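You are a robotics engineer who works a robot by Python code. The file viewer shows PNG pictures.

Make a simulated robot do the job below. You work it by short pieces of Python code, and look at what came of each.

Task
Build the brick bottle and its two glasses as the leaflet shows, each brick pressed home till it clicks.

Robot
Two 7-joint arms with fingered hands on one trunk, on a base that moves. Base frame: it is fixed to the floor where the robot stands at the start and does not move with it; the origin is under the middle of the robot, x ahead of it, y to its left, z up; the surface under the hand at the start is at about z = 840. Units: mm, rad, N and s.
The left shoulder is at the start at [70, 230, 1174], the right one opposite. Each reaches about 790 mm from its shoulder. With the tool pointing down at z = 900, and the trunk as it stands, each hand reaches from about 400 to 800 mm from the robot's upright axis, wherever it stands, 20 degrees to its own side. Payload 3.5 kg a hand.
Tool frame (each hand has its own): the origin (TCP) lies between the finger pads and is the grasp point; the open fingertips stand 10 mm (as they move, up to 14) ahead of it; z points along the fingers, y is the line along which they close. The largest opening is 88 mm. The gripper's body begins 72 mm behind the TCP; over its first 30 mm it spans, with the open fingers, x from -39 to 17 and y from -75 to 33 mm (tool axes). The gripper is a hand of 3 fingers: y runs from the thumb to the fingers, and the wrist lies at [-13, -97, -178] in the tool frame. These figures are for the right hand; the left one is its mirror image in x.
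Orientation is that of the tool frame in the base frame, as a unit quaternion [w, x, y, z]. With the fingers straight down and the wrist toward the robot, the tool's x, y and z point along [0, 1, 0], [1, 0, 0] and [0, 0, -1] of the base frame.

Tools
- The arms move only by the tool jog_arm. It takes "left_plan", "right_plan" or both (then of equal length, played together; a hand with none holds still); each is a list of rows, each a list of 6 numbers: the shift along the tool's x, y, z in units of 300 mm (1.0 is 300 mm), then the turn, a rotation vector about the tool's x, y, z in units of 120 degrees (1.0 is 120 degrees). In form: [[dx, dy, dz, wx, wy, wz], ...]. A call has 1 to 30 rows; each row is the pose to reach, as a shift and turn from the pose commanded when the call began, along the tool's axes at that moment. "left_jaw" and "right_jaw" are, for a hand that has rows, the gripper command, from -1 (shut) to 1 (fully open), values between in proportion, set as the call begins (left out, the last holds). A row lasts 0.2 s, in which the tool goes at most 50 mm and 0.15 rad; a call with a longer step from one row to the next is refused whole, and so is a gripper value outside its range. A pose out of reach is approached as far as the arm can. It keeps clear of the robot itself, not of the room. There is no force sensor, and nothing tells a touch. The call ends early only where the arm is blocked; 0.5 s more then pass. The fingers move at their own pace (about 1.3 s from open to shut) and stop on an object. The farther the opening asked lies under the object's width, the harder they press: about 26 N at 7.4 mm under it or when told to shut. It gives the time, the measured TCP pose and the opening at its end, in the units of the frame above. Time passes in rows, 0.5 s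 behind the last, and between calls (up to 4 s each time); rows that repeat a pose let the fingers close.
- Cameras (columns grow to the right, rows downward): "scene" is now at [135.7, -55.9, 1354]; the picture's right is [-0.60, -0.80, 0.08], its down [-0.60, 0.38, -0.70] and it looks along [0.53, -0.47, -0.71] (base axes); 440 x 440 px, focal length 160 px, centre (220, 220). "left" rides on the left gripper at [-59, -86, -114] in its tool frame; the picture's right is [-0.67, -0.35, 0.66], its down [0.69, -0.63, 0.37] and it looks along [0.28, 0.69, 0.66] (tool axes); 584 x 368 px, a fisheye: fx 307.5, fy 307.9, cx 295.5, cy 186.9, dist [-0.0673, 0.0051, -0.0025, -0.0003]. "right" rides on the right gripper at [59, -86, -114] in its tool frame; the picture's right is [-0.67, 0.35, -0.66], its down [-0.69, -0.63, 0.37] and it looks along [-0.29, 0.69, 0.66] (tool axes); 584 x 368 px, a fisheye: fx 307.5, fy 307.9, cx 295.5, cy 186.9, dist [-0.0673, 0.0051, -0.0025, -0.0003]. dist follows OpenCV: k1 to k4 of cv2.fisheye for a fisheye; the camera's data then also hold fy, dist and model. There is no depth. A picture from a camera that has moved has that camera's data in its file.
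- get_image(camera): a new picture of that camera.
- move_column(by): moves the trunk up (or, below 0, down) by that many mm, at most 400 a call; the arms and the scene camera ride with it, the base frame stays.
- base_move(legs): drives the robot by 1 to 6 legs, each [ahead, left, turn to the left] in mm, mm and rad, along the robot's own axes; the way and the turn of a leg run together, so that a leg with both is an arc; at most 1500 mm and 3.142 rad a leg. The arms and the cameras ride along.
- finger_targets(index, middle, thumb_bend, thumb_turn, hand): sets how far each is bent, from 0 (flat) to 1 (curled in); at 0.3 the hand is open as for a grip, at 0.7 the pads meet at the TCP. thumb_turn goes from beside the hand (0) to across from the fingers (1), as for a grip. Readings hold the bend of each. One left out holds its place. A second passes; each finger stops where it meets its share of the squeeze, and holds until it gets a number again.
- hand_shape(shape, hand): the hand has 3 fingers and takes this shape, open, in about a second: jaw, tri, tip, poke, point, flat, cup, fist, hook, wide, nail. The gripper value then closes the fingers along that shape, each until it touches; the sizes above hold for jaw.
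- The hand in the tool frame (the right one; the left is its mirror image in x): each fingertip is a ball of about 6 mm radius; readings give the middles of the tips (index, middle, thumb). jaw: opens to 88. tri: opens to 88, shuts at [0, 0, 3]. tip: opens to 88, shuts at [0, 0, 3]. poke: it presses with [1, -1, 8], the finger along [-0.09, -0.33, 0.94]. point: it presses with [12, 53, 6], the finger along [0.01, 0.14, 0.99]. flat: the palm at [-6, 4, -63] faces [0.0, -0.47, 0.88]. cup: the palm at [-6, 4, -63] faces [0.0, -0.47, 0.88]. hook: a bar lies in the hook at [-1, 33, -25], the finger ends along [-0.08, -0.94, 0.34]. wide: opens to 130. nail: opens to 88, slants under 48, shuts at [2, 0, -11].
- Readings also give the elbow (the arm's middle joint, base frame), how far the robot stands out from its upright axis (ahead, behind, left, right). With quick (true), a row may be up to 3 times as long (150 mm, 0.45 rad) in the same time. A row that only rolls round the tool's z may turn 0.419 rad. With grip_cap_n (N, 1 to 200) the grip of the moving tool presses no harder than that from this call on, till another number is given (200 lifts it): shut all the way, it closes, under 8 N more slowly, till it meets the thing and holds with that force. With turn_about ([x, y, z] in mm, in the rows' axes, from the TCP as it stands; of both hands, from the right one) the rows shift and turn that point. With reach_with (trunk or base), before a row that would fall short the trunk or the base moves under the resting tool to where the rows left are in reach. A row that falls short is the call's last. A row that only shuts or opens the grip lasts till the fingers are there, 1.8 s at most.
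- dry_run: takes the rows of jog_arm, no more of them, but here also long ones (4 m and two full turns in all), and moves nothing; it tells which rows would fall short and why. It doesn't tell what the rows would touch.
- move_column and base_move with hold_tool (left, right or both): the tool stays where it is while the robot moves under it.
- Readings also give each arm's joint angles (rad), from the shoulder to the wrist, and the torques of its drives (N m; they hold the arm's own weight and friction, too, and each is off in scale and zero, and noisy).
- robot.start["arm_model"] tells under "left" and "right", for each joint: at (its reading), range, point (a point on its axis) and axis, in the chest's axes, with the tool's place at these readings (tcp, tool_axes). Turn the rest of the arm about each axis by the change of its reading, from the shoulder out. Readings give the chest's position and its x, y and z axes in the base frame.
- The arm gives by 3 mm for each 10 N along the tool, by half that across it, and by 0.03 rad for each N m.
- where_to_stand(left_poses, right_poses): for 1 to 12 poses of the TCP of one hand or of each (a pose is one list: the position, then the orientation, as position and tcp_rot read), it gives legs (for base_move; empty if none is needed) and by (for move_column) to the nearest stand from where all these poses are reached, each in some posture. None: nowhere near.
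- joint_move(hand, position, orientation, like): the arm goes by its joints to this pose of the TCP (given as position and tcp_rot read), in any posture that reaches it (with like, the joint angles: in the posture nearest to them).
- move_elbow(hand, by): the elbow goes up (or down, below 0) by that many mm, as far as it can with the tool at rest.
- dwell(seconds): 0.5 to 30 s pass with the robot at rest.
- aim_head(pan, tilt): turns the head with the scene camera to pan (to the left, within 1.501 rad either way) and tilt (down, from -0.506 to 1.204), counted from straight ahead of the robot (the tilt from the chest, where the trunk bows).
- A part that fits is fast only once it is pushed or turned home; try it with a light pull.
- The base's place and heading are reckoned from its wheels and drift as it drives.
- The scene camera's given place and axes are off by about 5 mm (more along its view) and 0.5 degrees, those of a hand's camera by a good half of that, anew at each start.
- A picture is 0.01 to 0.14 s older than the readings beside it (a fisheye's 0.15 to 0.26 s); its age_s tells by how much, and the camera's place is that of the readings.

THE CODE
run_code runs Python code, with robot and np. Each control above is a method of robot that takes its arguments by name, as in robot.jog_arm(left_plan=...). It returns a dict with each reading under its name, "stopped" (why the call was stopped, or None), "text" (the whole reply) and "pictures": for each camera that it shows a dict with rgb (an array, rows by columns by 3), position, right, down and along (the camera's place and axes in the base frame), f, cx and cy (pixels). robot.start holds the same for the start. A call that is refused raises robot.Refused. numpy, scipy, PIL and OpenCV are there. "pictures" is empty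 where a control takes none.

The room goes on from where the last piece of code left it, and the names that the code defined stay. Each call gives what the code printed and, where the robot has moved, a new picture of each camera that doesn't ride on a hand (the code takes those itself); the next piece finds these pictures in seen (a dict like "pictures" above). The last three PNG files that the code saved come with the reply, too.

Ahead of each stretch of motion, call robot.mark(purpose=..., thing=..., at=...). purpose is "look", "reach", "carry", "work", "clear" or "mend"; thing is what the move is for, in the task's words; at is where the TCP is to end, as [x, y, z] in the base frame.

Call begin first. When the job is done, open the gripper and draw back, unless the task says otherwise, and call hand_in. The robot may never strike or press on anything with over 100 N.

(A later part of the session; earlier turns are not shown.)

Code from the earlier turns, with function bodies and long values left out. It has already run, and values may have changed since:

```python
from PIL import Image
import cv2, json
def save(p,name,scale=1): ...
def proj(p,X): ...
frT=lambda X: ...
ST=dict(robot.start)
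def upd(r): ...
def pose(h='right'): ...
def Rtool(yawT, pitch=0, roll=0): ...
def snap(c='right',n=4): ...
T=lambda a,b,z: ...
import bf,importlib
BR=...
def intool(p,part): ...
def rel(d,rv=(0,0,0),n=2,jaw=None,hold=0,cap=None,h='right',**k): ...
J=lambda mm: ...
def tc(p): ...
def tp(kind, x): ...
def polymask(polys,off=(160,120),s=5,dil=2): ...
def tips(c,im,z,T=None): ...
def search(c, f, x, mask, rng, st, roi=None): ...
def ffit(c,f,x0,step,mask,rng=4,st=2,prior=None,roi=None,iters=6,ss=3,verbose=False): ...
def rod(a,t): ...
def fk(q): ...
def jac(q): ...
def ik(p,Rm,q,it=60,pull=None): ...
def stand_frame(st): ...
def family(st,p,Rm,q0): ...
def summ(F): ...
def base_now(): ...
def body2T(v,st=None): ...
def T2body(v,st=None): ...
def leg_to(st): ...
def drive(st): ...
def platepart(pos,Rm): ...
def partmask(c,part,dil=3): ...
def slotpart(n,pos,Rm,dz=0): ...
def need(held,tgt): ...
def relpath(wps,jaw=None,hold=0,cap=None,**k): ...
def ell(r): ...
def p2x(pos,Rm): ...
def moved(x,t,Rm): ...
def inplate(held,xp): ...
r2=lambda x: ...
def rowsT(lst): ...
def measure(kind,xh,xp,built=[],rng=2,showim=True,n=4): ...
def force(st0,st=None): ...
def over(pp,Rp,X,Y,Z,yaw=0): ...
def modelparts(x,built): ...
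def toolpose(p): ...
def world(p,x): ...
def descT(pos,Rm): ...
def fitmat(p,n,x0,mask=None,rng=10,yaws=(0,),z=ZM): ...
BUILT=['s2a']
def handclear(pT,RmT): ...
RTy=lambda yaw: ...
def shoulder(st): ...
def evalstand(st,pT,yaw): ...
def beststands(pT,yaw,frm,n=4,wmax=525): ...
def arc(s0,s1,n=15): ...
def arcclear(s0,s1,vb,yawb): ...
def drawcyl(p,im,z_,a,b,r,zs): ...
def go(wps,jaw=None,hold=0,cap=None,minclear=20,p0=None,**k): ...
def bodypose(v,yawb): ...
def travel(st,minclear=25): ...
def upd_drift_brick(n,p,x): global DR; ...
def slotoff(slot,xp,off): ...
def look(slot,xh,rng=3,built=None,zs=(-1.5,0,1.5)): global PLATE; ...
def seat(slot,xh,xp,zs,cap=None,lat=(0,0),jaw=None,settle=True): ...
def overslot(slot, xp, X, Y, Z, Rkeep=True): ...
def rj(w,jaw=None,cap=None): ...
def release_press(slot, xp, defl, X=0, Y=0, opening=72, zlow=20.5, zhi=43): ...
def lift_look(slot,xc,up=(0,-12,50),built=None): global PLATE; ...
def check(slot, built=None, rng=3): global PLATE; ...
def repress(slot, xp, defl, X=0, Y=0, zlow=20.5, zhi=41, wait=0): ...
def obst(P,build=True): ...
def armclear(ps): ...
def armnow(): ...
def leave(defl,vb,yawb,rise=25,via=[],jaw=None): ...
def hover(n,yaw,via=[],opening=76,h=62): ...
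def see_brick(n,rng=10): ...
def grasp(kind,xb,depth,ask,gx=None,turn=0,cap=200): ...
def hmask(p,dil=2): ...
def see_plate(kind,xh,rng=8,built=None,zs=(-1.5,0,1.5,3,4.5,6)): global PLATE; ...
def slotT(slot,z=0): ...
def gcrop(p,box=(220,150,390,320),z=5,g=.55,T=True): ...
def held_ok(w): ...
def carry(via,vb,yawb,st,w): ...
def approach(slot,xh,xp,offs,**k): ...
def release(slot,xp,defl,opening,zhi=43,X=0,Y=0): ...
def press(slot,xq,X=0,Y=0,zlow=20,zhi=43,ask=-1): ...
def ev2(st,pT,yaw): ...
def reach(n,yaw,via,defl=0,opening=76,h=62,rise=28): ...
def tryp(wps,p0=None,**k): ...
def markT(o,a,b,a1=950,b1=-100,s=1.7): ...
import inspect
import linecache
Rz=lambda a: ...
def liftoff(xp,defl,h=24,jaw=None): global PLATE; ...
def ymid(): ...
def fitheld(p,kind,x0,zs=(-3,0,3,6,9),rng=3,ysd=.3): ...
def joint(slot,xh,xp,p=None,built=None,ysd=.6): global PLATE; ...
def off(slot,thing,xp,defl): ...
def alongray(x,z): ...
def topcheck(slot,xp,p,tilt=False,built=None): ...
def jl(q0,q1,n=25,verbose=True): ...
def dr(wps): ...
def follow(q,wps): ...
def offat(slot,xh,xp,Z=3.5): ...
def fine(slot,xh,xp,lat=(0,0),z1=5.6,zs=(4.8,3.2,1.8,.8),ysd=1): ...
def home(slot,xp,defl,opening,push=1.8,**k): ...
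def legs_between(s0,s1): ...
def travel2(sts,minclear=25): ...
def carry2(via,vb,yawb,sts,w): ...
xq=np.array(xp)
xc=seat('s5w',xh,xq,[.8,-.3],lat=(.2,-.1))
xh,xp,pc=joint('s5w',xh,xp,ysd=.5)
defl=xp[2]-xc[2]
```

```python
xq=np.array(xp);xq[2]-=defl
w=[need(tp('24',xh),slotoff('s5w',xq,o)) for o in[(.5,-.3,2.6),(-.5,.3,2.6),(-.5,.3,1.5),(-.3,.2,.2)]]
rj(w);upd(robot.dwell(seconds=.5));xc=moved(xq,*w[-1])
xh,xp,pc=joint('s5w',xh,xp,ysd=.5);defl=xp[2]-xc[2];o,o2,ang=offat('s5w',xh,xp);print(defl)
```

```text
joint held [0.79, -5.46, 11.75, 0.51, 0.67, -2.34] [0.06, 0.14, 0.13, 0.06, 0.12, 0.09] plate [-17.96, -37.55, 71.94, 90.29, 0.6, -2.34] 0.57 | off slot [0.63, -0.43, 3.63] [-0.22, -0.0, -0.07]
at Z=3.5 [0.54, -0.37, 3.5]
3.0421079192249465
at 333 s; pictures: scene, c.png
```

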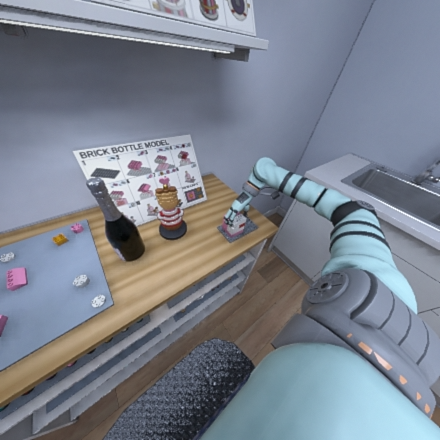

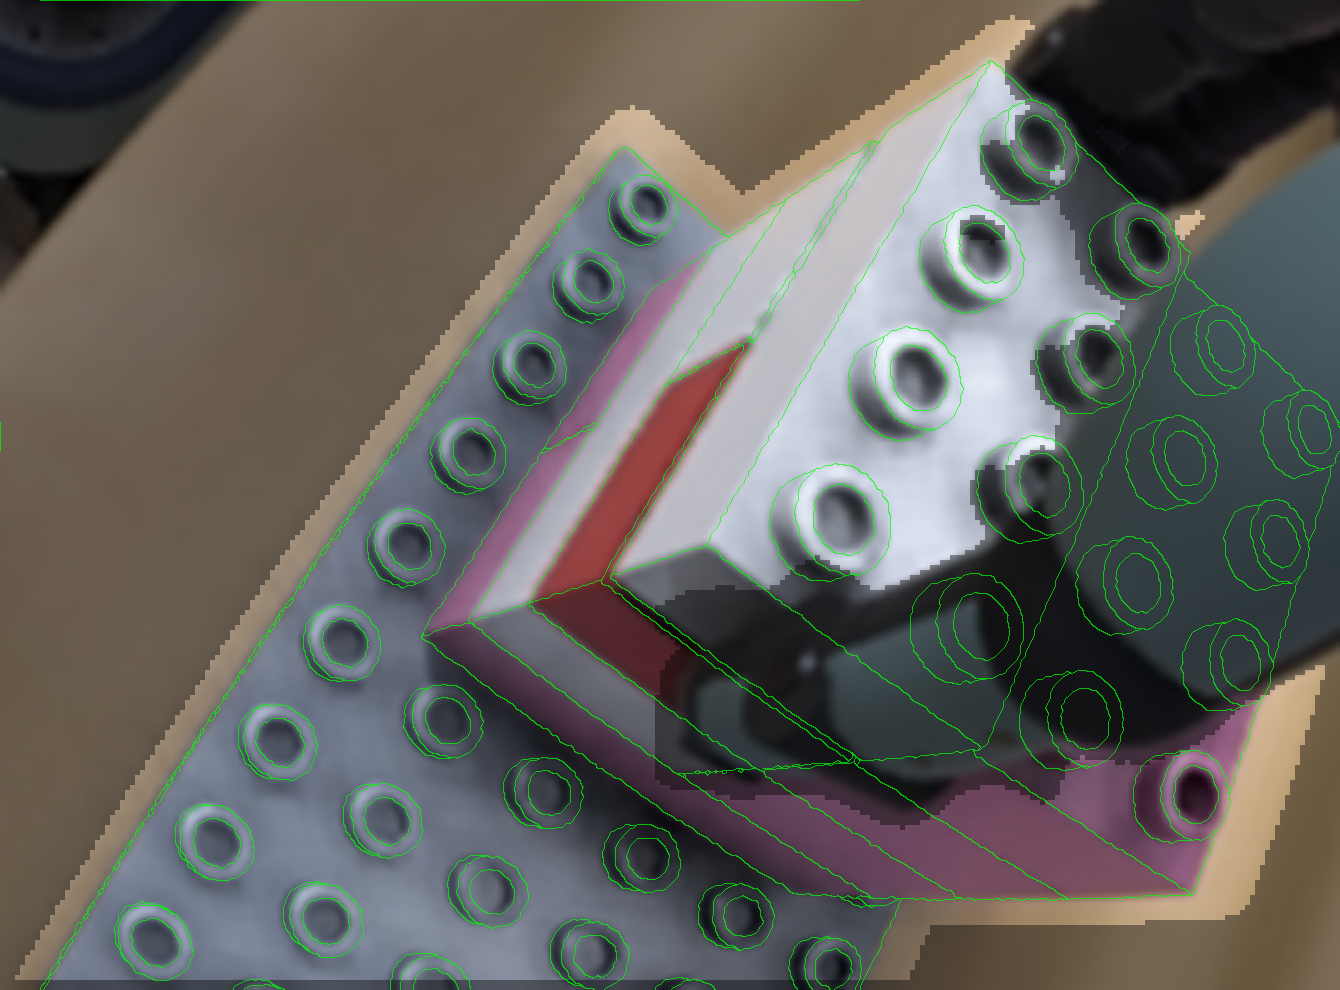

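```python
xp,defl,pc=home('s5w',xp,defl,74,push=0)
```

```text
shut to 0.0
right t=339.6 pos [ 288.7 -811.2  933.4] T [ 545.9 -665.9  933.4] yawT 87.9 z-axis [    0.     0. -1000.] open 0.0 q [0.452, 1.422, -0.262, 1.604, 2.608, -1.749, -0.817] base [30.7, -293.8, -0.347]
F [ -0.6  -2.7 -18.7]
plate pred [-12.89, -35.91, 89.47, 90.25, 0.03, 0.36] fit [-14.16, -36.0, 88.62, 90.32, -0.16, 0.1] 0.61 world ([559.42, -701.19, 844.67], -2.6)
s5w height -0.32 tilt about X 0.33 about Y 0.15 [0.05, 0.08, 0.05]
deflection 10.968943599445495 [[5.2, -3.7, 2.4], [-8.9, -2.9, 1.2], [-0.7, -1.7, 1.6]]
s5w top height [-0.25, 0.67, 0.26] [0.06, 0.1, 0.06]
at 340 s; pictures: scene, c.png, r.png
```

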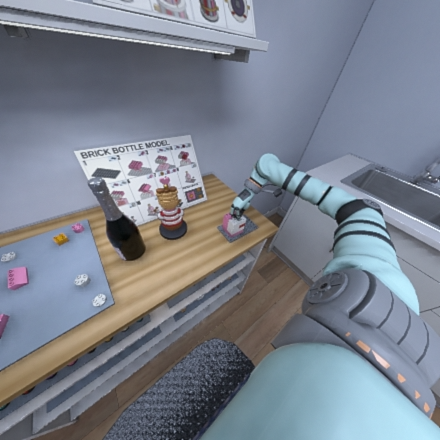

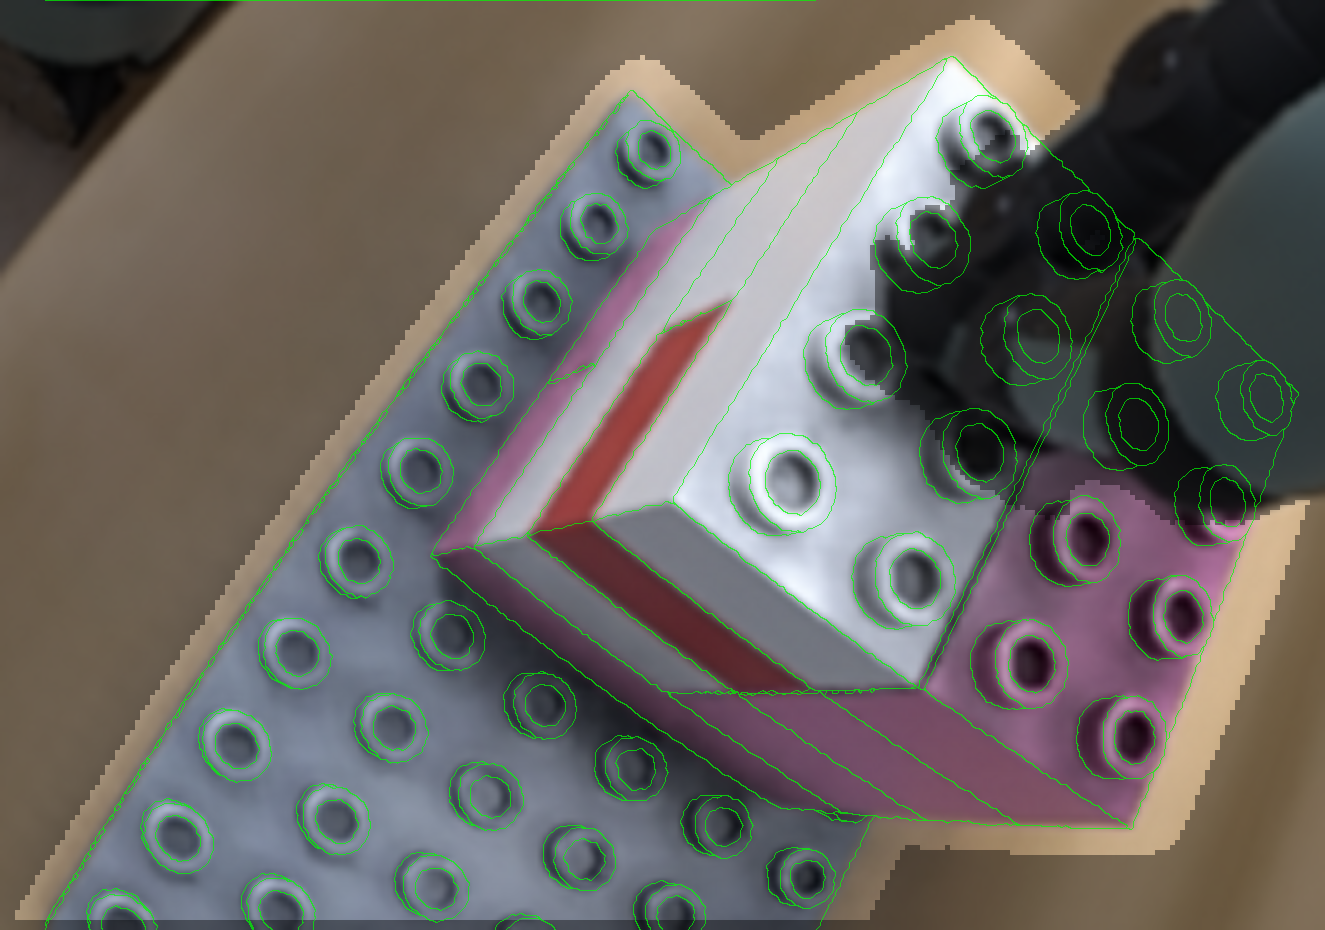

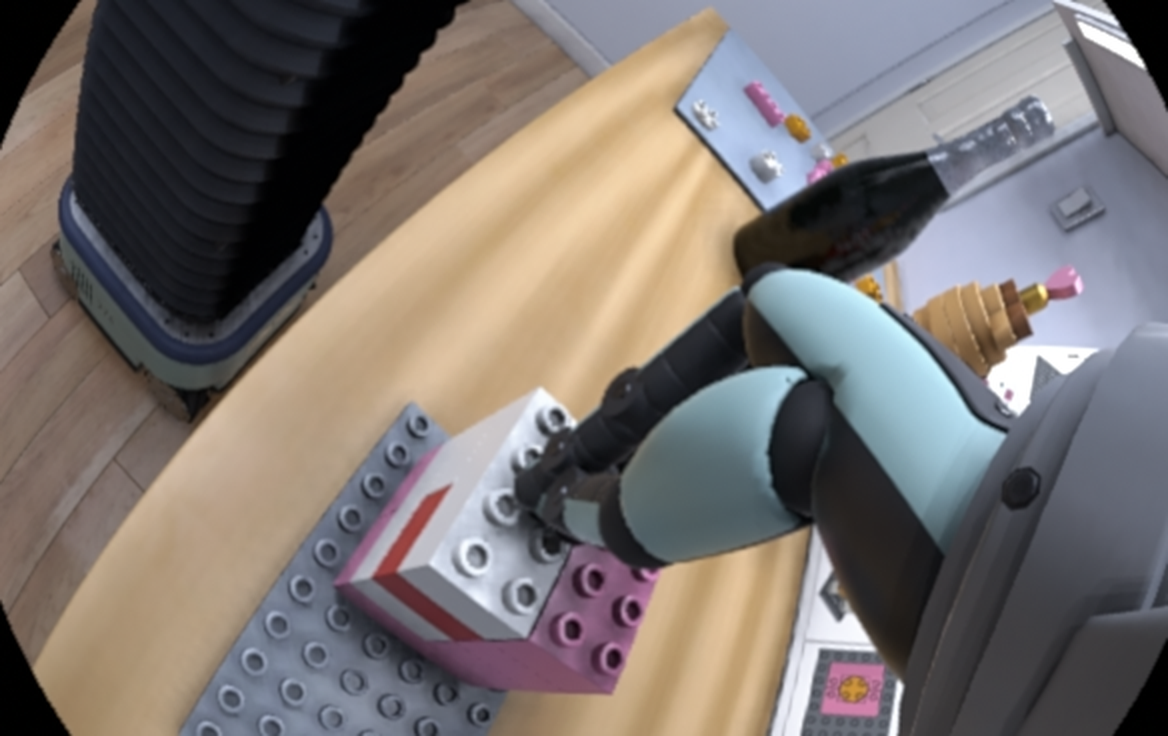

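```python
BUILT.append('s5w')
xp,pc=off('s5w','white 2x4 brick',xp,defl)
robot.mark(purpose='reach',thing='pink slope brick',at=list(T(759,-6,859)))
go([(T(540,-600,975),Rtool(70)),(T(538,-450,972),Rtool(35)),(T(540,-300,962),Rtool(12)),bodypose([450,60,948],5)],jaw=J(76))
travel((145,10,0))
BR['S2'][2]+=5
hover('S2',5,via=[(T(690,20,938),Rtool(5))],opening=76)
BR['S2'][2]-=5
xb,pb=see_brick('S2')
```

```text
plate pred [-15.58, -34.2, 112.54, 90.37, -0.08, -0.35] fit [-15.02, -34.41, 112.82, 90.34, -0.17, -0.45] [0.03, 0.03, 0.04, 0.02, 0.02, 0.02] 0.64
world ([558.85, -701.37, 844.39], -2.6)
plate moved [-0.6, 0.02, -0.28] [[4.4, -0.6, 1.6], [-8.9, 0.8, 3.6], [-1.4, 0.4, 1.1]]
rows 15 clear 36 elbow [ 498.6 -515.3 1102.8]
right t=345.4 pos [ 477.9 -390.9  946.9] T [ 581.9 -206.4  946.9] yawT 4.4 z-axis [    1.    -4. -1000.] open 75.0 q [1.485, 0.421, -1.192, 1.88, 1.473, -2.101, 2.286] base [30.7, -293.8, -0.347]
leg [16.497, 276.15, 0.002] now [140.7   6.3   0.2]
arc clear 52
rows 6 clear 169 elbow [ 507.7 -272.8 1075.2]
right t=349.4 pos [ 713.2 -263.1  907.9] T [760.2  -6.6 907.9] yawT 5.1 z-axis [    2.     1. -1000.] open 75.0 q [1.37, 0.482, -1.07, 1.367, 1.175, -1.55, 1.524] base [134.6, -41.7, -0.342]
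arm clear 96
S2 pred [-4.63, -2.03, 62.78, -0.0, 0.08, 0.03] fit [-5.97, -3.73, 62.01, 0.75, 0.08, 0.03] [0.06, 0.08, 0.15, 0.05] 0.45
drift [ 4.1 -6.9]
at 350 s; pictures: scene, r.png, c.png
```

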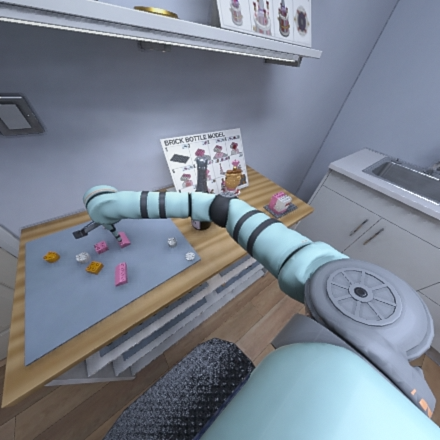

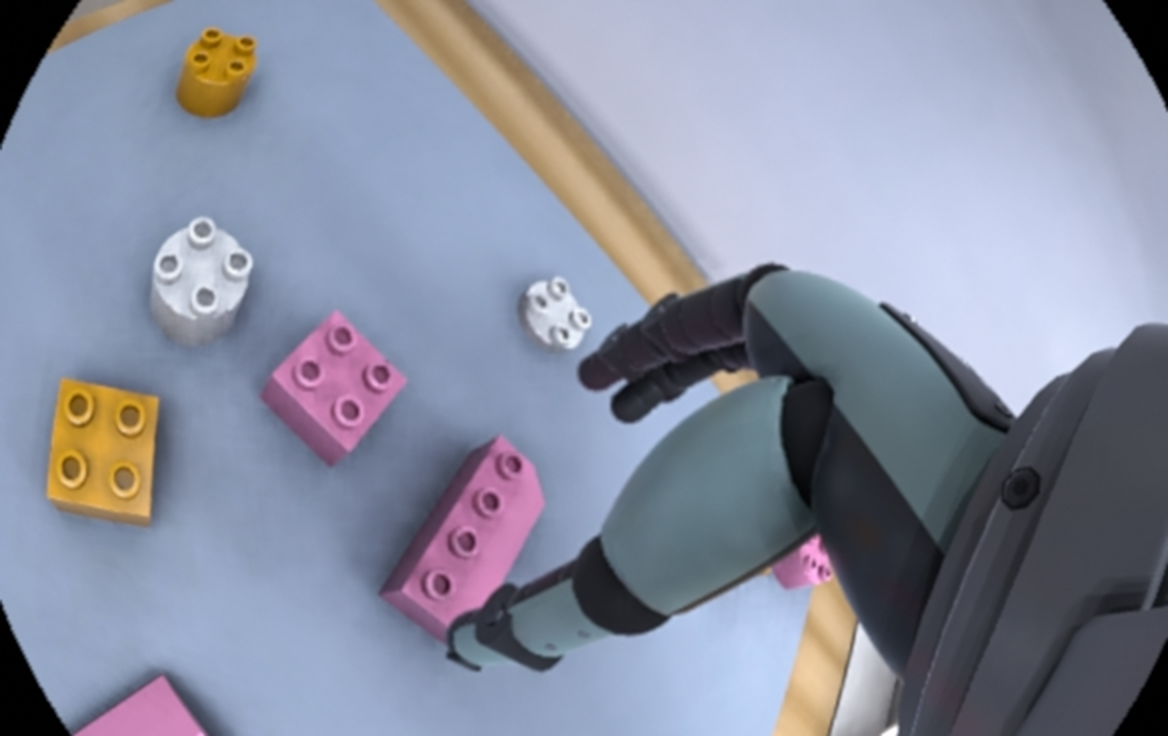

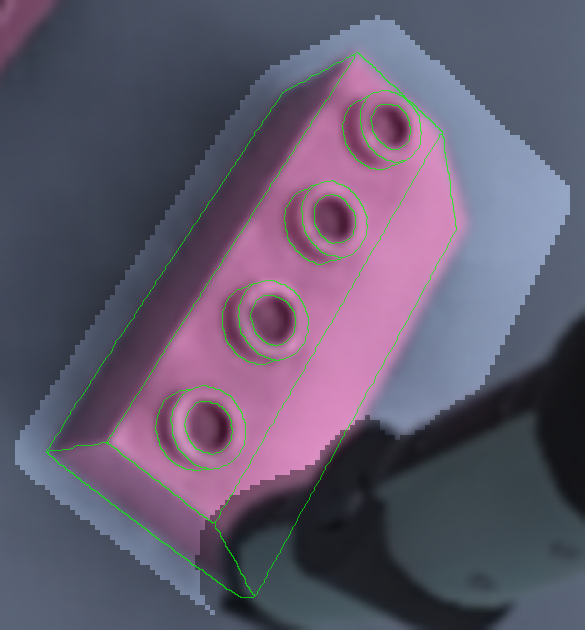

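```python
src=inspect.getsource(bf) if hasattr(bf,'__file__') else None
import re
print(bf.__file__ if src else type(bf))
i=[m.start() for m in re.finditer('slope',src)];print(len(src));print(src[:3800])
```

```text
<class 'module'>
Traceback (most recent call last):
  File "code137", line 5, in <module>
    i=[m.start() for m in re.finditer('slope',src)];print(len(src));print(src[:3800])
                          ~~~~~~~~~~~^^^^^^^^^^^^^
TypeError: expected string or bytes-like object, got 'NoneType'
at 350 s; pictures: none, as the robot has not moved
```

```python
print([k for k in vars(bf) if not k.startswith('__')])
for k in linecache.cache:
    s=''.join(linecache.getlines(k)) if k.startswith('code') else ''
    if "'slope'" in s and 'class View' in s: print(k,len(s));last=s
print(last[:5000])
```

```text
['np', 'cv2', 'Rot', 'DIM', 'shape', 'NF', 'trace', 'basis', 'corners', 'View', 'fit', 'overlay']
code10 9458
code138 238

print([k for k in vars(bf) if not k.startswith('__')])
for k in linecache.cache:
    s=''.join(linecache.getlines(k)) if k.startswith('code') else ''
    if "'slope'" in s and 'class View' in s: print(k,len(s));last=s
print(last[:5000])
at 350 s; pictures: none, as the robot has not moved
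```

```python
c=tc(pb);m=hmask(pb);best=None
for lip in(3,4,5,6,6.4,7,8):
    bf.DIM['lip']=lip
    x,sd,v=ffit(c,lambda x:[tp('slope',list(x)+list(xb[4:]))],xb[:4],[.25,.25,.35,.6],m,rng=0,prior=(xb[:4],[30,30,1.5,20]));print(lip,r2(x),round(v.cost,4))
    if best is None or v.cost<best[0]: best=(v.cost,lip,x,v)
bf.DIM['lip']=best[1];Image.fromarray(bf.overlay(best[3],5)).save('c.png')
```

```text
3 [-5.96, -3.73, 62.01, 0.73] 0.4771
4 [-5.96, -3.74, 61.99, 0.75] 0.4507
5 [-5.95, -3.76, 61.94, 0.75] 0.4193
6 [-5.97, -3.72, 62.04, 0.75] 0.3895
6.4 [-5.97, -3.69, 62.09, 0.7] 0.3819
7 [-6.03, -3.53, 62.38, 0.65] 0.3779
8 [-6.12, -3.33, 62.78, 0.56] 0.401
at 350 s; pictures: c.png
```

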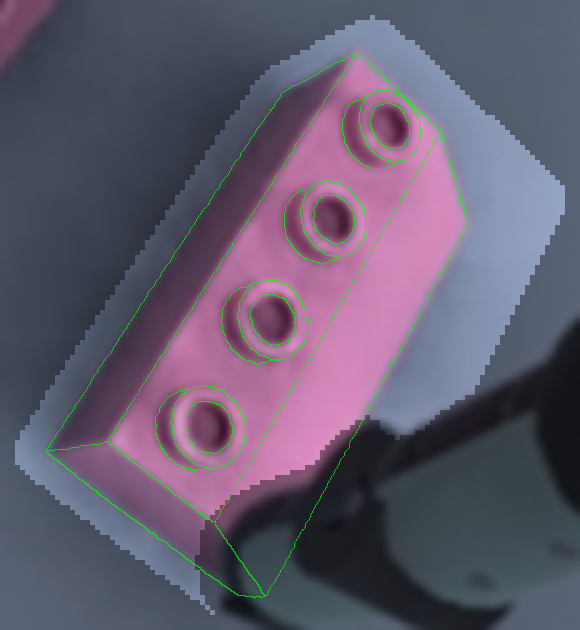

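```python
bf.DIM['lip']=6.5;xb=np.r_[[-5.98,-3.66,62.15,.7],xb[4:]]
def held_ok(w):
    o=ST['right_opening']
    if not (w-17<o<w+1): raise RuntimeError('grip lost? opening %.1f'%o)
xh=grasp('slope',xb,13.6,0,gx=-3.5,cap=8);held_ok(63.6)
robot.mark(purpose='carry',thing='pink slope brick',at=list(frT(slotT('s6r',17))))
p,Rm=pose()
via=[(p+[0,0,45],Rm),(T(690,-30,945),Rtool(4)),(T(560,-160,980),Rtool(0))]
carry2(via,[400,-400,1000],-2,[(130,-290,0)],63.6)
del BR['S2']
xh,xp,pc=see_plate('slope',xh,rng=12,zs=(-2,4));save(pc,'r.png',2)
```

```text
right t=352.3 pos [ 710.1 -264.9  858.9] T [757.8  -9.3 858.9] yawT 4.6 z-axis [    0.     0. -1000.] open 57.9 q [1.299, 0.449, -1.105, 1.321, 1.063, -1.457, 1.517] base [134.6, -41.7, -0.342]
z before 858.7 [[4.7, 34.4, 3.2], [-9.9, 34.7, 3.4], [-0.5, -37.4, 2.0]] [0.45, 0.44, 0.43, 0.99]
Traceback (most recent call last):
  File "code141", line 10, in <module>
    carry2(via,[400,-400,1000],-2,[(130,-290,0)],63.6)
    ~~~~~~^^^^^^^^^^^^^^^^^^^^^^^^^^^^^^^^^^^^^^^^^^^^
  File "code124", line 3, in carry2
    go(via+[bodypose(vb,yawb)]);held_ok(w)
    ~~^^^^^^^^^^^^^^^^^^^^^^^^^
  File "code47", line 14, in go
    if cl<minclear or not txt.startswith('every row'): raise RuntimeError('clear %.0f; %s'%(cl,txt))
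                                                       ^^^^^^^^^^^^^^^^^^^^^^^^^^^^^^^^^^^^^^^^^^^^^
RuntimeError: clear 52; right hand would fall short: row 10, 11 (row 10: joint 4, 6 at its end (1 is at the shoulder); short by 11.0 mm and 0.0 rad; another posture of the arm reaches the last pose; with reach_with the robot looks for a place from which the rows are in reach)
right fingertips at the last pose, as now bent (base frame): [[410.0, -558.0, 996.0], [405.0, -572.0, 996.0], [342.0, -536.0, 997.0]]
at 352 s; pictures: scene
```

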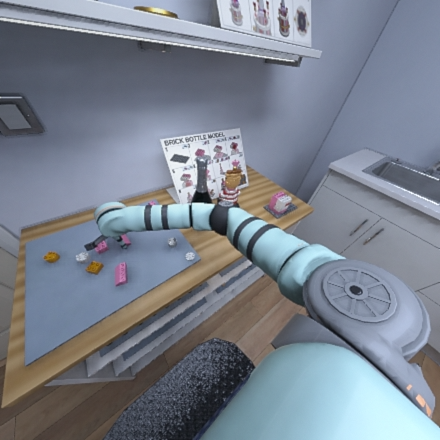

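```python
p,Rm=pose()
via=[(p+[0,0,45],Rm),(T(690,-40,945),Rtool(4)),bodypose([440,-220,980],0)]
carry2(via,[405,-405,1000],-2,[(125,-290,0)],63.6)
del BR['S2']
xh,xp,pc=see_plate('slope',xh,rng=12,zs=(-2,4));save(pc,'r.png',2)
```

```text
rows 15 clear 24 elbow [ 201.7 -499.6 1295.5]
right t=356.3 pos [ 379.4 -556.5  998.2] T [ 545.2 -395.5  998.2] yawT -2.4 z-axis [    3.     2. -1000.] open 57.5 q [0.731, 2.173, -0.824, 2.299, 1.541, -0.682, 1.049] base [134.5, -41.7, -0.342]
legs [[-16.09, -296.19, -0.0]] now [ 128.1 -286.    -0.2] clear 38
right t=359.4 pos [ 264.8 -826.5  997.7] T [ 528.6 -688.4  997.7] yawT -2.4 z-axis [    3.     2. -1000.] open 57.5 q [0.731, 2.173, -0.824, 2.3, 1.539, -0.684, 1.052] base [23.9, -312.3, -0.349]
held [-5.02, -3.39, 13.94, -0.29, 0.57, 0.5] [0.1, 0.21, 0.21, 0.1, 0.16, 0.16] 0.56 ymid -3.8
plate pred [-13.13, 29.89, 153.92, 0.11, 0.03, 0.1] fit [-12.25, 30.99, 153.73, 0.1, 0.01, -0.19] [0.04, 0.05, 0.08, 0.03, 0.03, 0.03] 0.61
world ([559.98, -700.55, 844.58], -2.6)
at 359 s; pictures: scene, c.png, r.png
```

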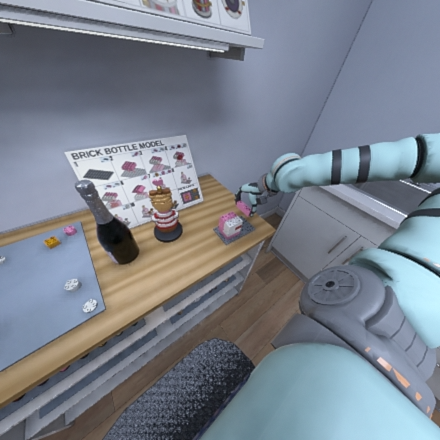

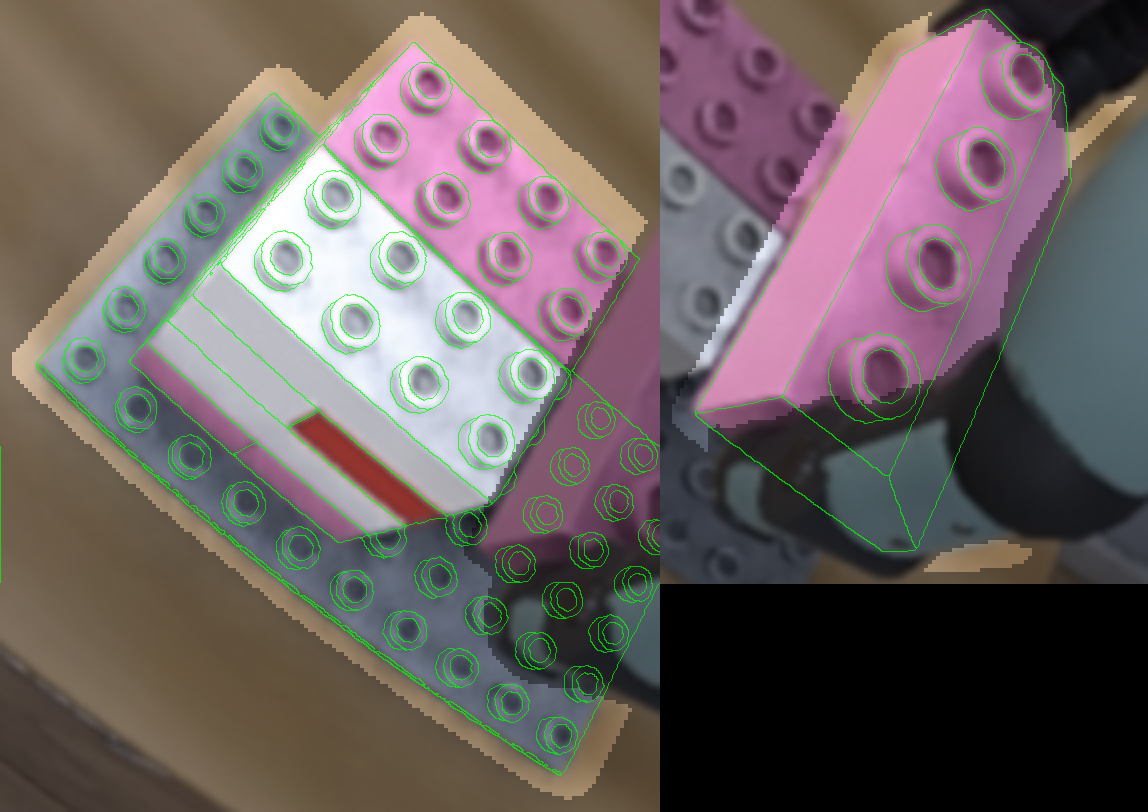

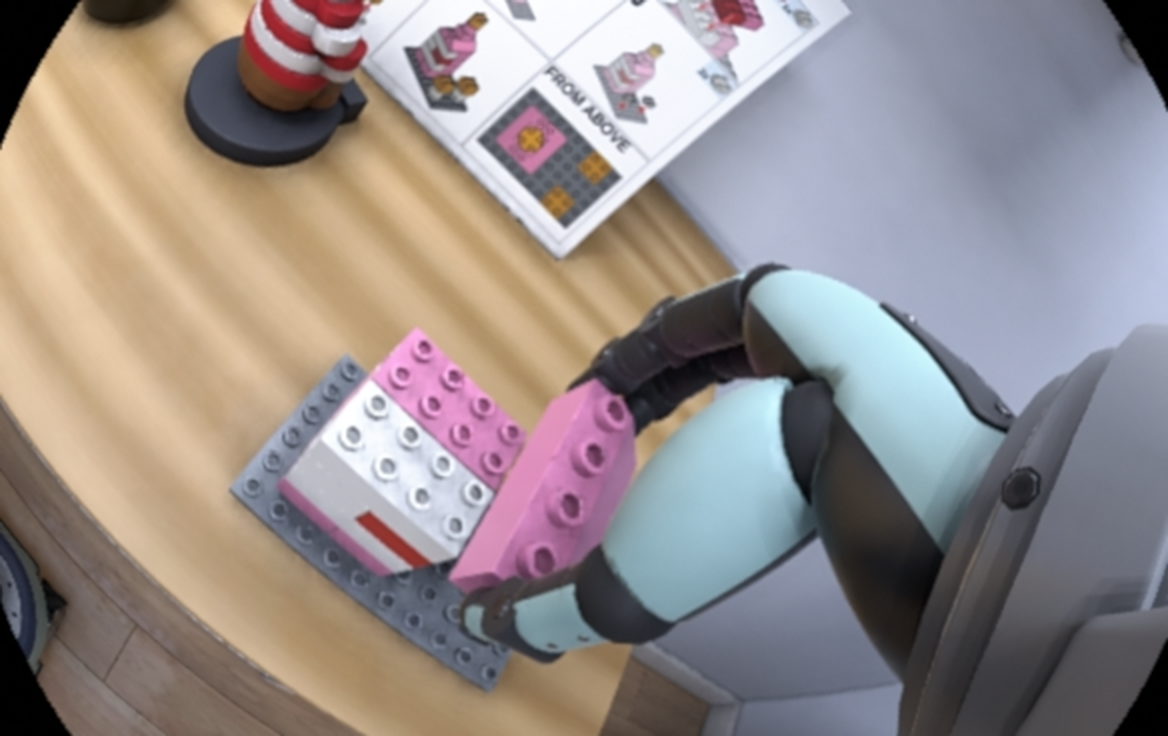

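```python
pl=snap('right',12)
def rect(p,b0,b1,s0,s1,k=4):
    B,S=np.meshgrid(np.arange(b1,b0,-1/k),np.arange(s1,s0,-1/k));sl=np.array([.53,0,1])/np.hypot(.53,1)
    P=np.stack([806+S*sl[0],B,841+S*sl[2]],-1).reshape(-1,3);W=(np.array([frT([1,0,0])-frT([0,0,0]),frT([0,1,0])-frT([0,0,0]),[0,0,1]]).T@P.T).T+frT([0,0,0])
    uv=proj(p,W).reshape(B.shape+(2,)).astype(np.float32);return cv2.remap(p['rgb'],uv[...,0],uv[...,1],cv2.INTER_CUBIC)
Image.fromarray(rect(pl,-720,-440,-10,240,5)).save('l.png')
```

```text
at 359 s; pictures: l.png
```

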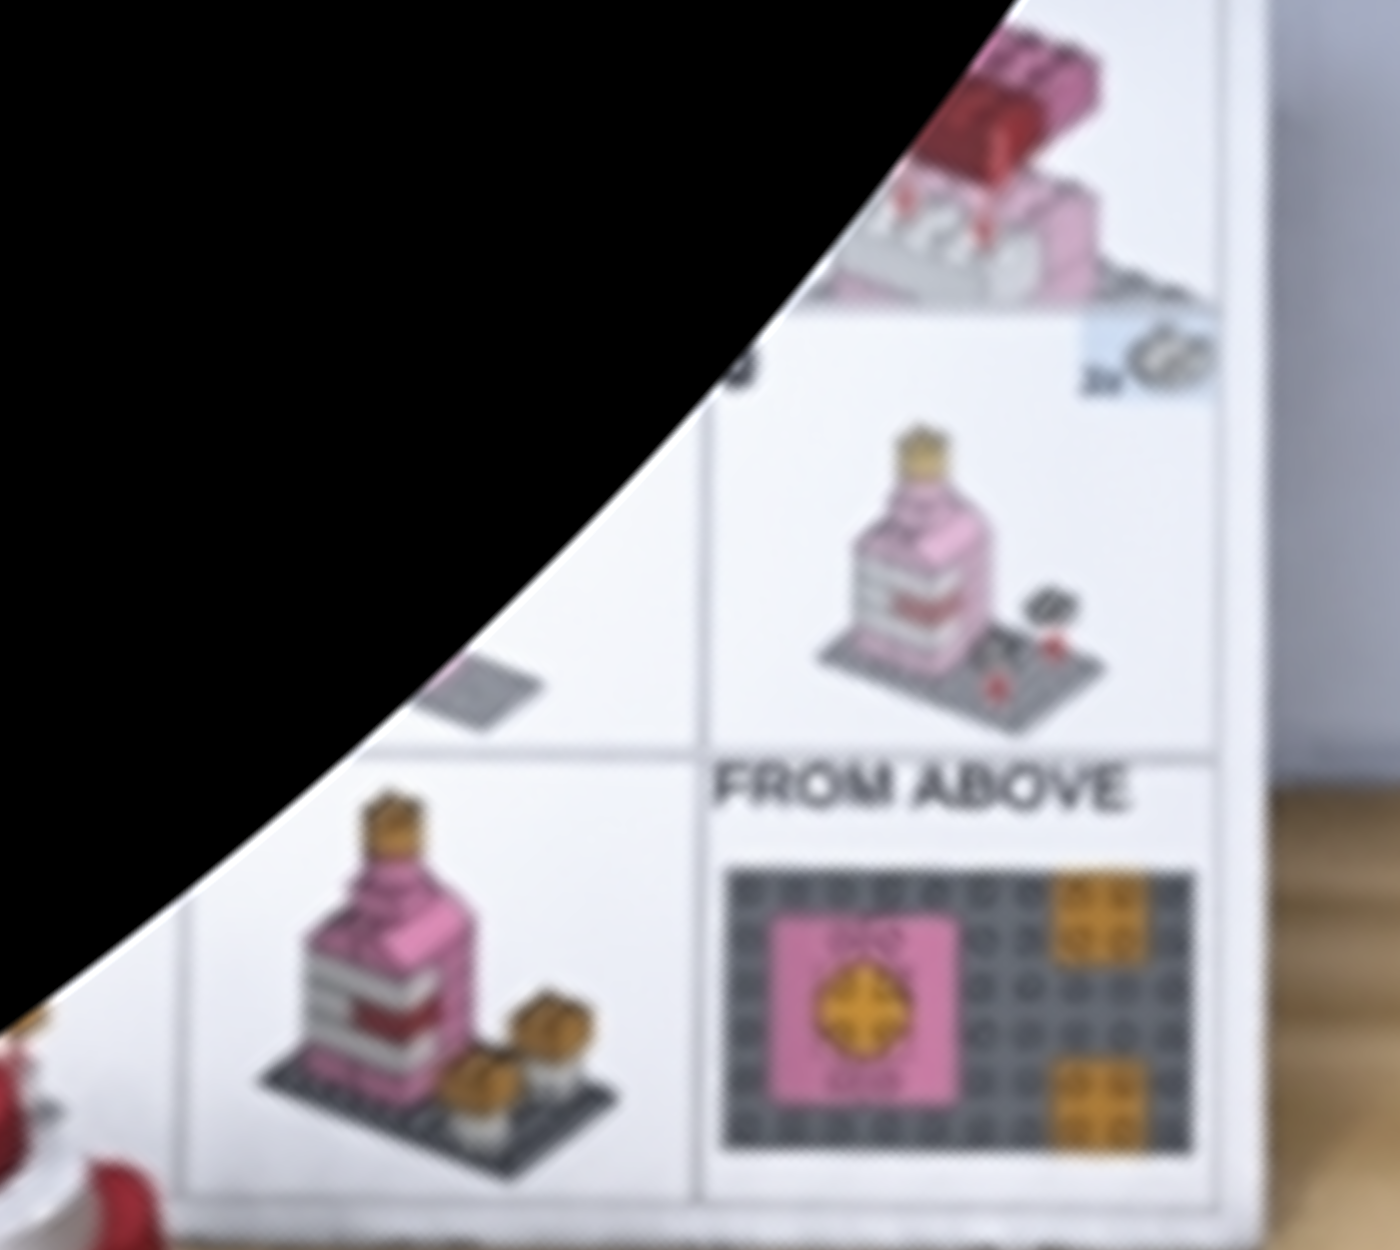

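```python
xp=approach('s6r',xh,xp,[(0,-6,36),(0,0,9)],vmax=28)
xh,xp,pc=joint('s6r',xh,xp,ysd=1)
robot.mark(purpose='work',thing='pink slope brick',at=list(pose()[0]-[0,0,9]))
xh,xp,defl=fine('s6r',xh,xp)
```

```text
right t=361.8 pos [ 299.9 -830.9  945. ] T [ 563.1 -680.6  945. ] yawT -2.8 z-axis [    7.   -10. -1000.] open 57.5 q [0.667, 1.904, -0.796, 2.213, 1.292, -0.827, 1.241] base [23.9, -312.3, -0.349]
joint held [-4.76, -3.4, 13.95, -0.24, 0.45, 1.04] [0.15, 0.31, 0.3, 0.13, 0.21, 0.21] plate [-19.42, -4.12, 100.47, -0.36, 0.53, 0.37] 0.49 | off slot [0.79, 0.01, 9.64] [-0.12, 0.09, 0.67]
right t=363.2 pos [ 299.5 -830.1  938.6] T [ 562.5 -680.   938.6] yawT -2.8 z-axis [    4.   -21. -1000.] open 57.5 q [0.663, 1.89, -0.796, 2.218, 1.262, -0.848, 1.265] base [23.9, -312.3, -0.349]
F [ 0.7  0.2 -0.6] [[4.7, 34.4, 3.2], [-9.4, 33.5, 2.9], [-0.5, -37.4, 2.0]]
joint held [-4.61, -3.66, 13.69, -0.24, 0.65, 1.15] [0.15, 0.28, 0.28, 0.13, 0.2, 0.22] plate [-19.32, -3.9, 96.76, -0.34, 0.63, 1.01] 0.47 | off slot [-0.18, -0.57, 6.0] [-0.1, -0.02, 0.14]
right t=364.7 pos [ 302.1 -829.   937.6] T [ 564.5 -678.1  937.6] yawT -2.8 z-axis [    3.   -22. -1000.] open 57.5 q [0.658, 1.881, -0.799, 2.215, 1.246, -0.845, 1.272] base [23.9, -312.3, -0.349]
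F [-2.5 -0.4 -3. ] [[4.7, 34.4, 3.2], [-9.4, 33.5, 2.9], [-0.5, -37.4, 2.0]]
joint held [-5.0, -3.36, 12.95, -0.42, 0.69, -0.69] [0.16, 0.3, 0.29, 0.13, 0.21, 0.25] plate [-19.48, -4.18, 93.55, -0.24, 0.72, 1.03] 0.47 | off slot [0.07, -0.12, 3.53] [0.17, 0.02, -1.72]
deflection 1.9655846706013733
at Z=3.5 [0.09, -0.09, 3.5]
at 365 s; pictures: scene, c.png
```

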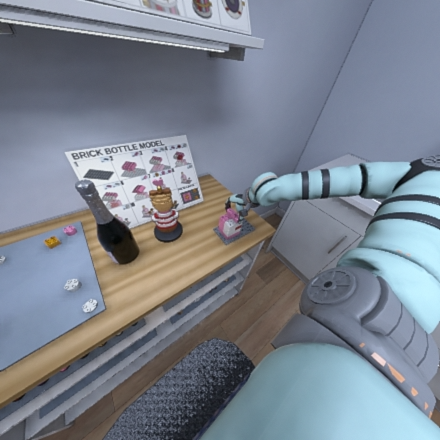

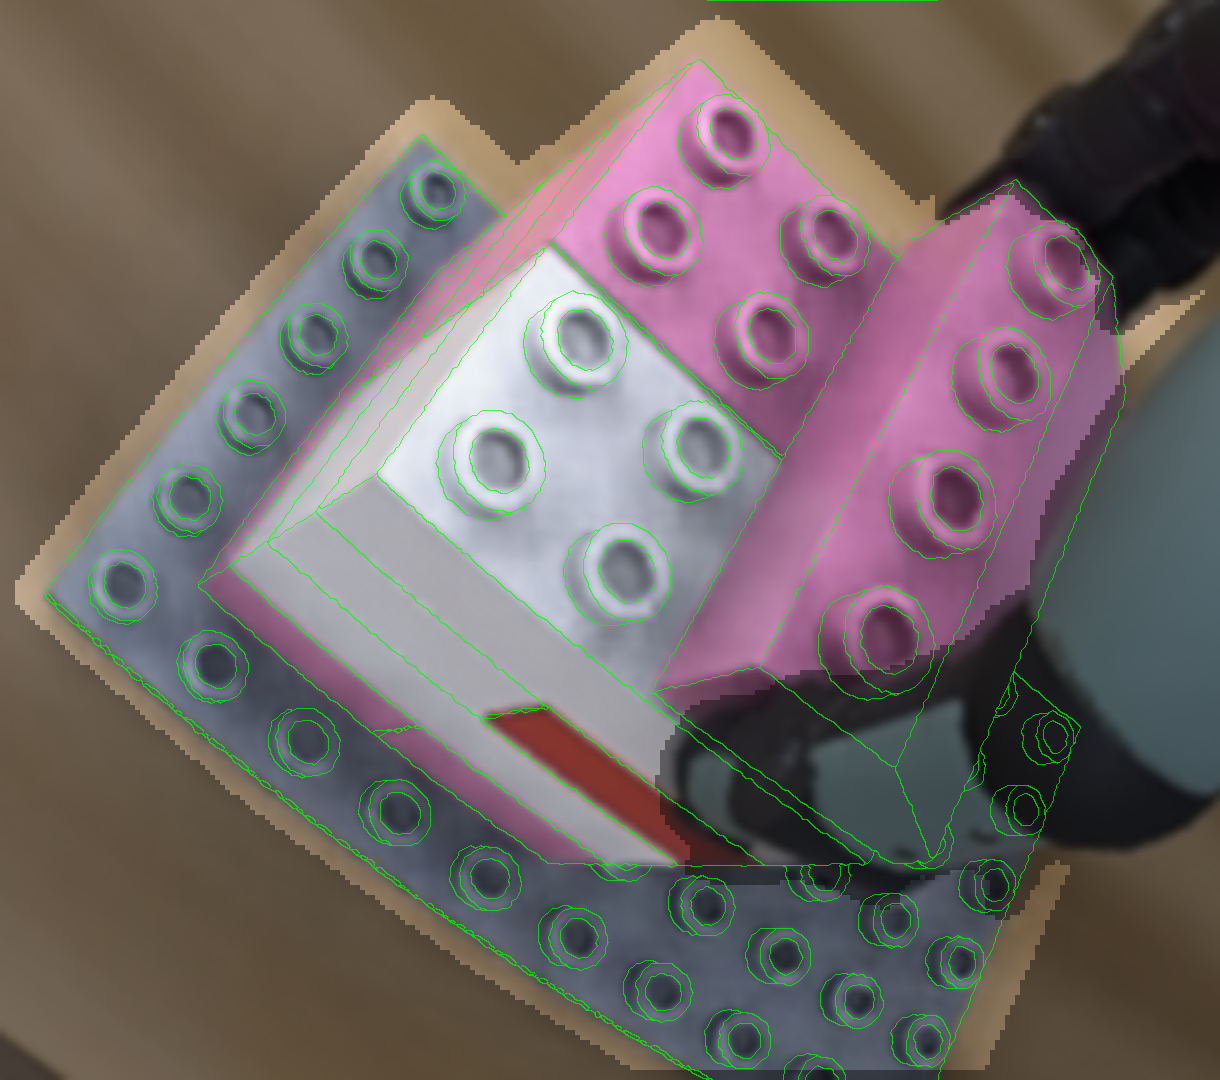

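```python
def home(slot,xp,defl,opening,push=1.8,X=0,Y=0,**k):
    if push: rel([0,0,push],n=1)
    xq=release(slot,xp,defl+push,opening,X=X,Y=Y,zhi=k.get('zhi',43))
    xc=press(slot,xq,X=X,Y=Y,**k)
    xp,pc=check(slot);defl=xp[2]-xc[2];print('deflection',defl,ST['right_fingertips'])
    topcheck(slot,xp,pc,True,built=BUILT)
    return xp,defl,pc
xp,defl,pc=home('s6r',xp,defl,74,push=0,X=-4.5,zlow=19)
```

```text
shut to 0.0
right t=372.3 pos [ 299.4 -829.4  951.7] T [ 562.1 -679.4  951.7] yawT -2.4 z-axis [    1.    -9. -1000.] open 0.0 q [0.67, 1.913, -0.784, 2.204, 1.34, -0.827, 1.197] base [23.9, -312.4, -0.349]
F [-10.3   3.7 -16.8]
plate pred [-18.86, -1.49, 108.09, 0.13, 0.2, 0.39] fit [-19.87, -2.37, 108.24, 0.13, 0.27, 0.34] 0.56 world ([560.11, -699.56, 844.13], -2.5)
s6r height 1.96 tilt about X 0.20 about Y -6.35 [0.11, 0.11, 0.14]
deflection 12.463207579303202 [[5.0, -3.1, 1.8], [-11.0, 1.7, 3.1], [-2.4, 1.0, -0.7]]
s6r top height [1.8, 0.04, -6.33] [0.13, 0.12, 0.15]
at 372 s; pictures: scene, c.png, r.png
```

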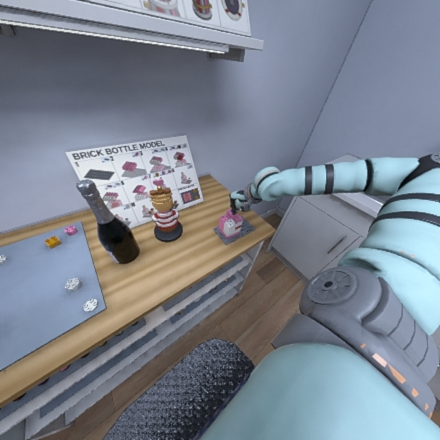

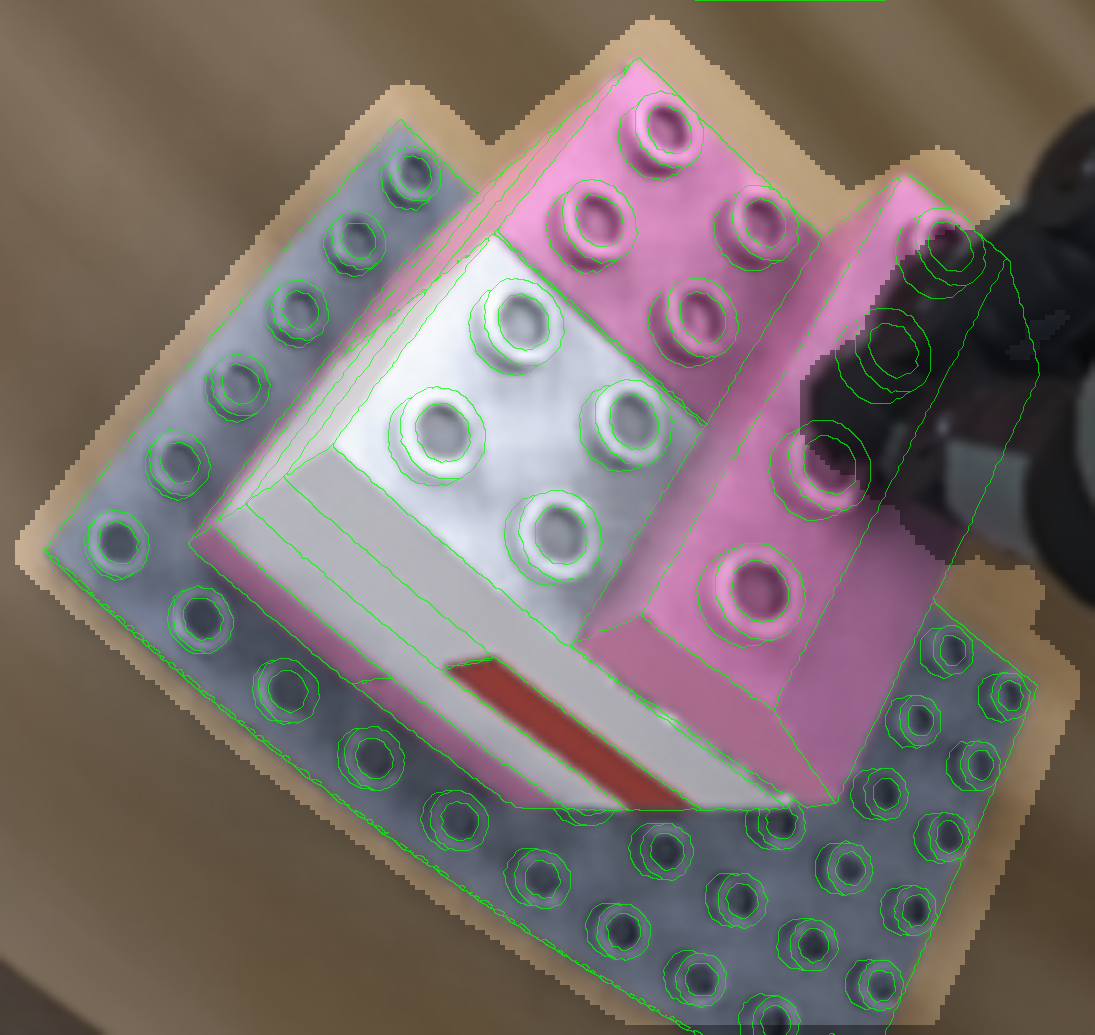

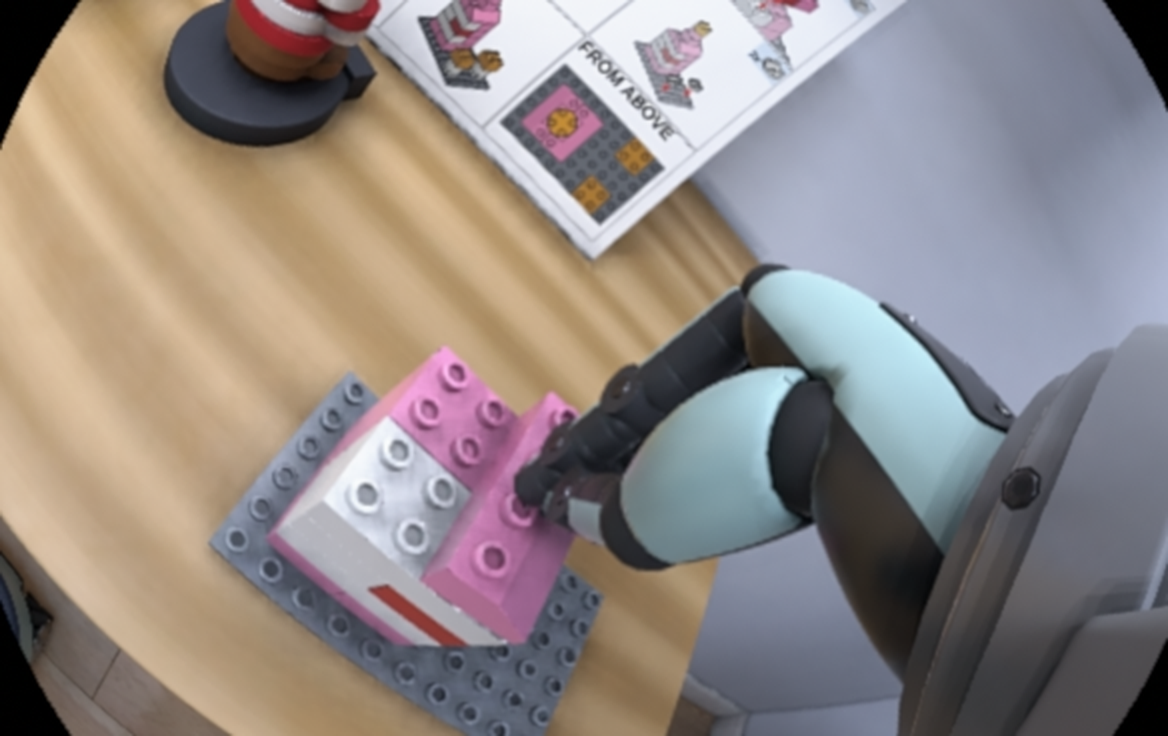

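```python
robot.mark(purpose='work',thing='pink slope brick',at=list(frT(slotT('s6r',22))+frT([0,-12,0])-frT([0,0,0])))
xc=repress('s6r',xp,defl,X=12.5,Y=1,zlow=13,zhi=39,wait=1)
xp,pc=check('s6r');defl=xp[2]-xc[2];print('deflection',defl,ST['right_fingertips']);v=topcheck('s6r',xp,pc,True,built=BUILT)
```

```text
right t=374.8 pos [ 292.3 -847.9  932.7] T [ 561.7 -699.2  932.7] yawT -2.4 z-axis [   -7.     3. -1000.] open 0.0 q [0.63, 1.922, -0.817, 2.159, 1.316, -0.738, 1.136] base [23.9, -312.3, -0.349]
[5.21, 7.57, 3.83, -1.06, -0.15, 0.2, 0.08]
plate pred [-0.44, -0.92, 89.2, 0.16, -0.53, 0.0] fit [-3.48, -1.47, 90.26, 0.13, -0.41, -0.0] 0.92 world ([559.43, -702.58, 843.08], -2.5)
s6r height -2.31 tilt about X 0.22 about Y 1.33 [0.52, 0.6, 0.4]
deflection 0.4596484640119911 [[3.9, -2.3, 1.4], [-10.2, 2.8, 2.7], [-2.7, 0.7, 0.1]]
s6r top height [-2.99, 0.38, 1.5] [0.65, 0.6, 0.47]
at 375 s; pictures: scene, c.png, r.png
```

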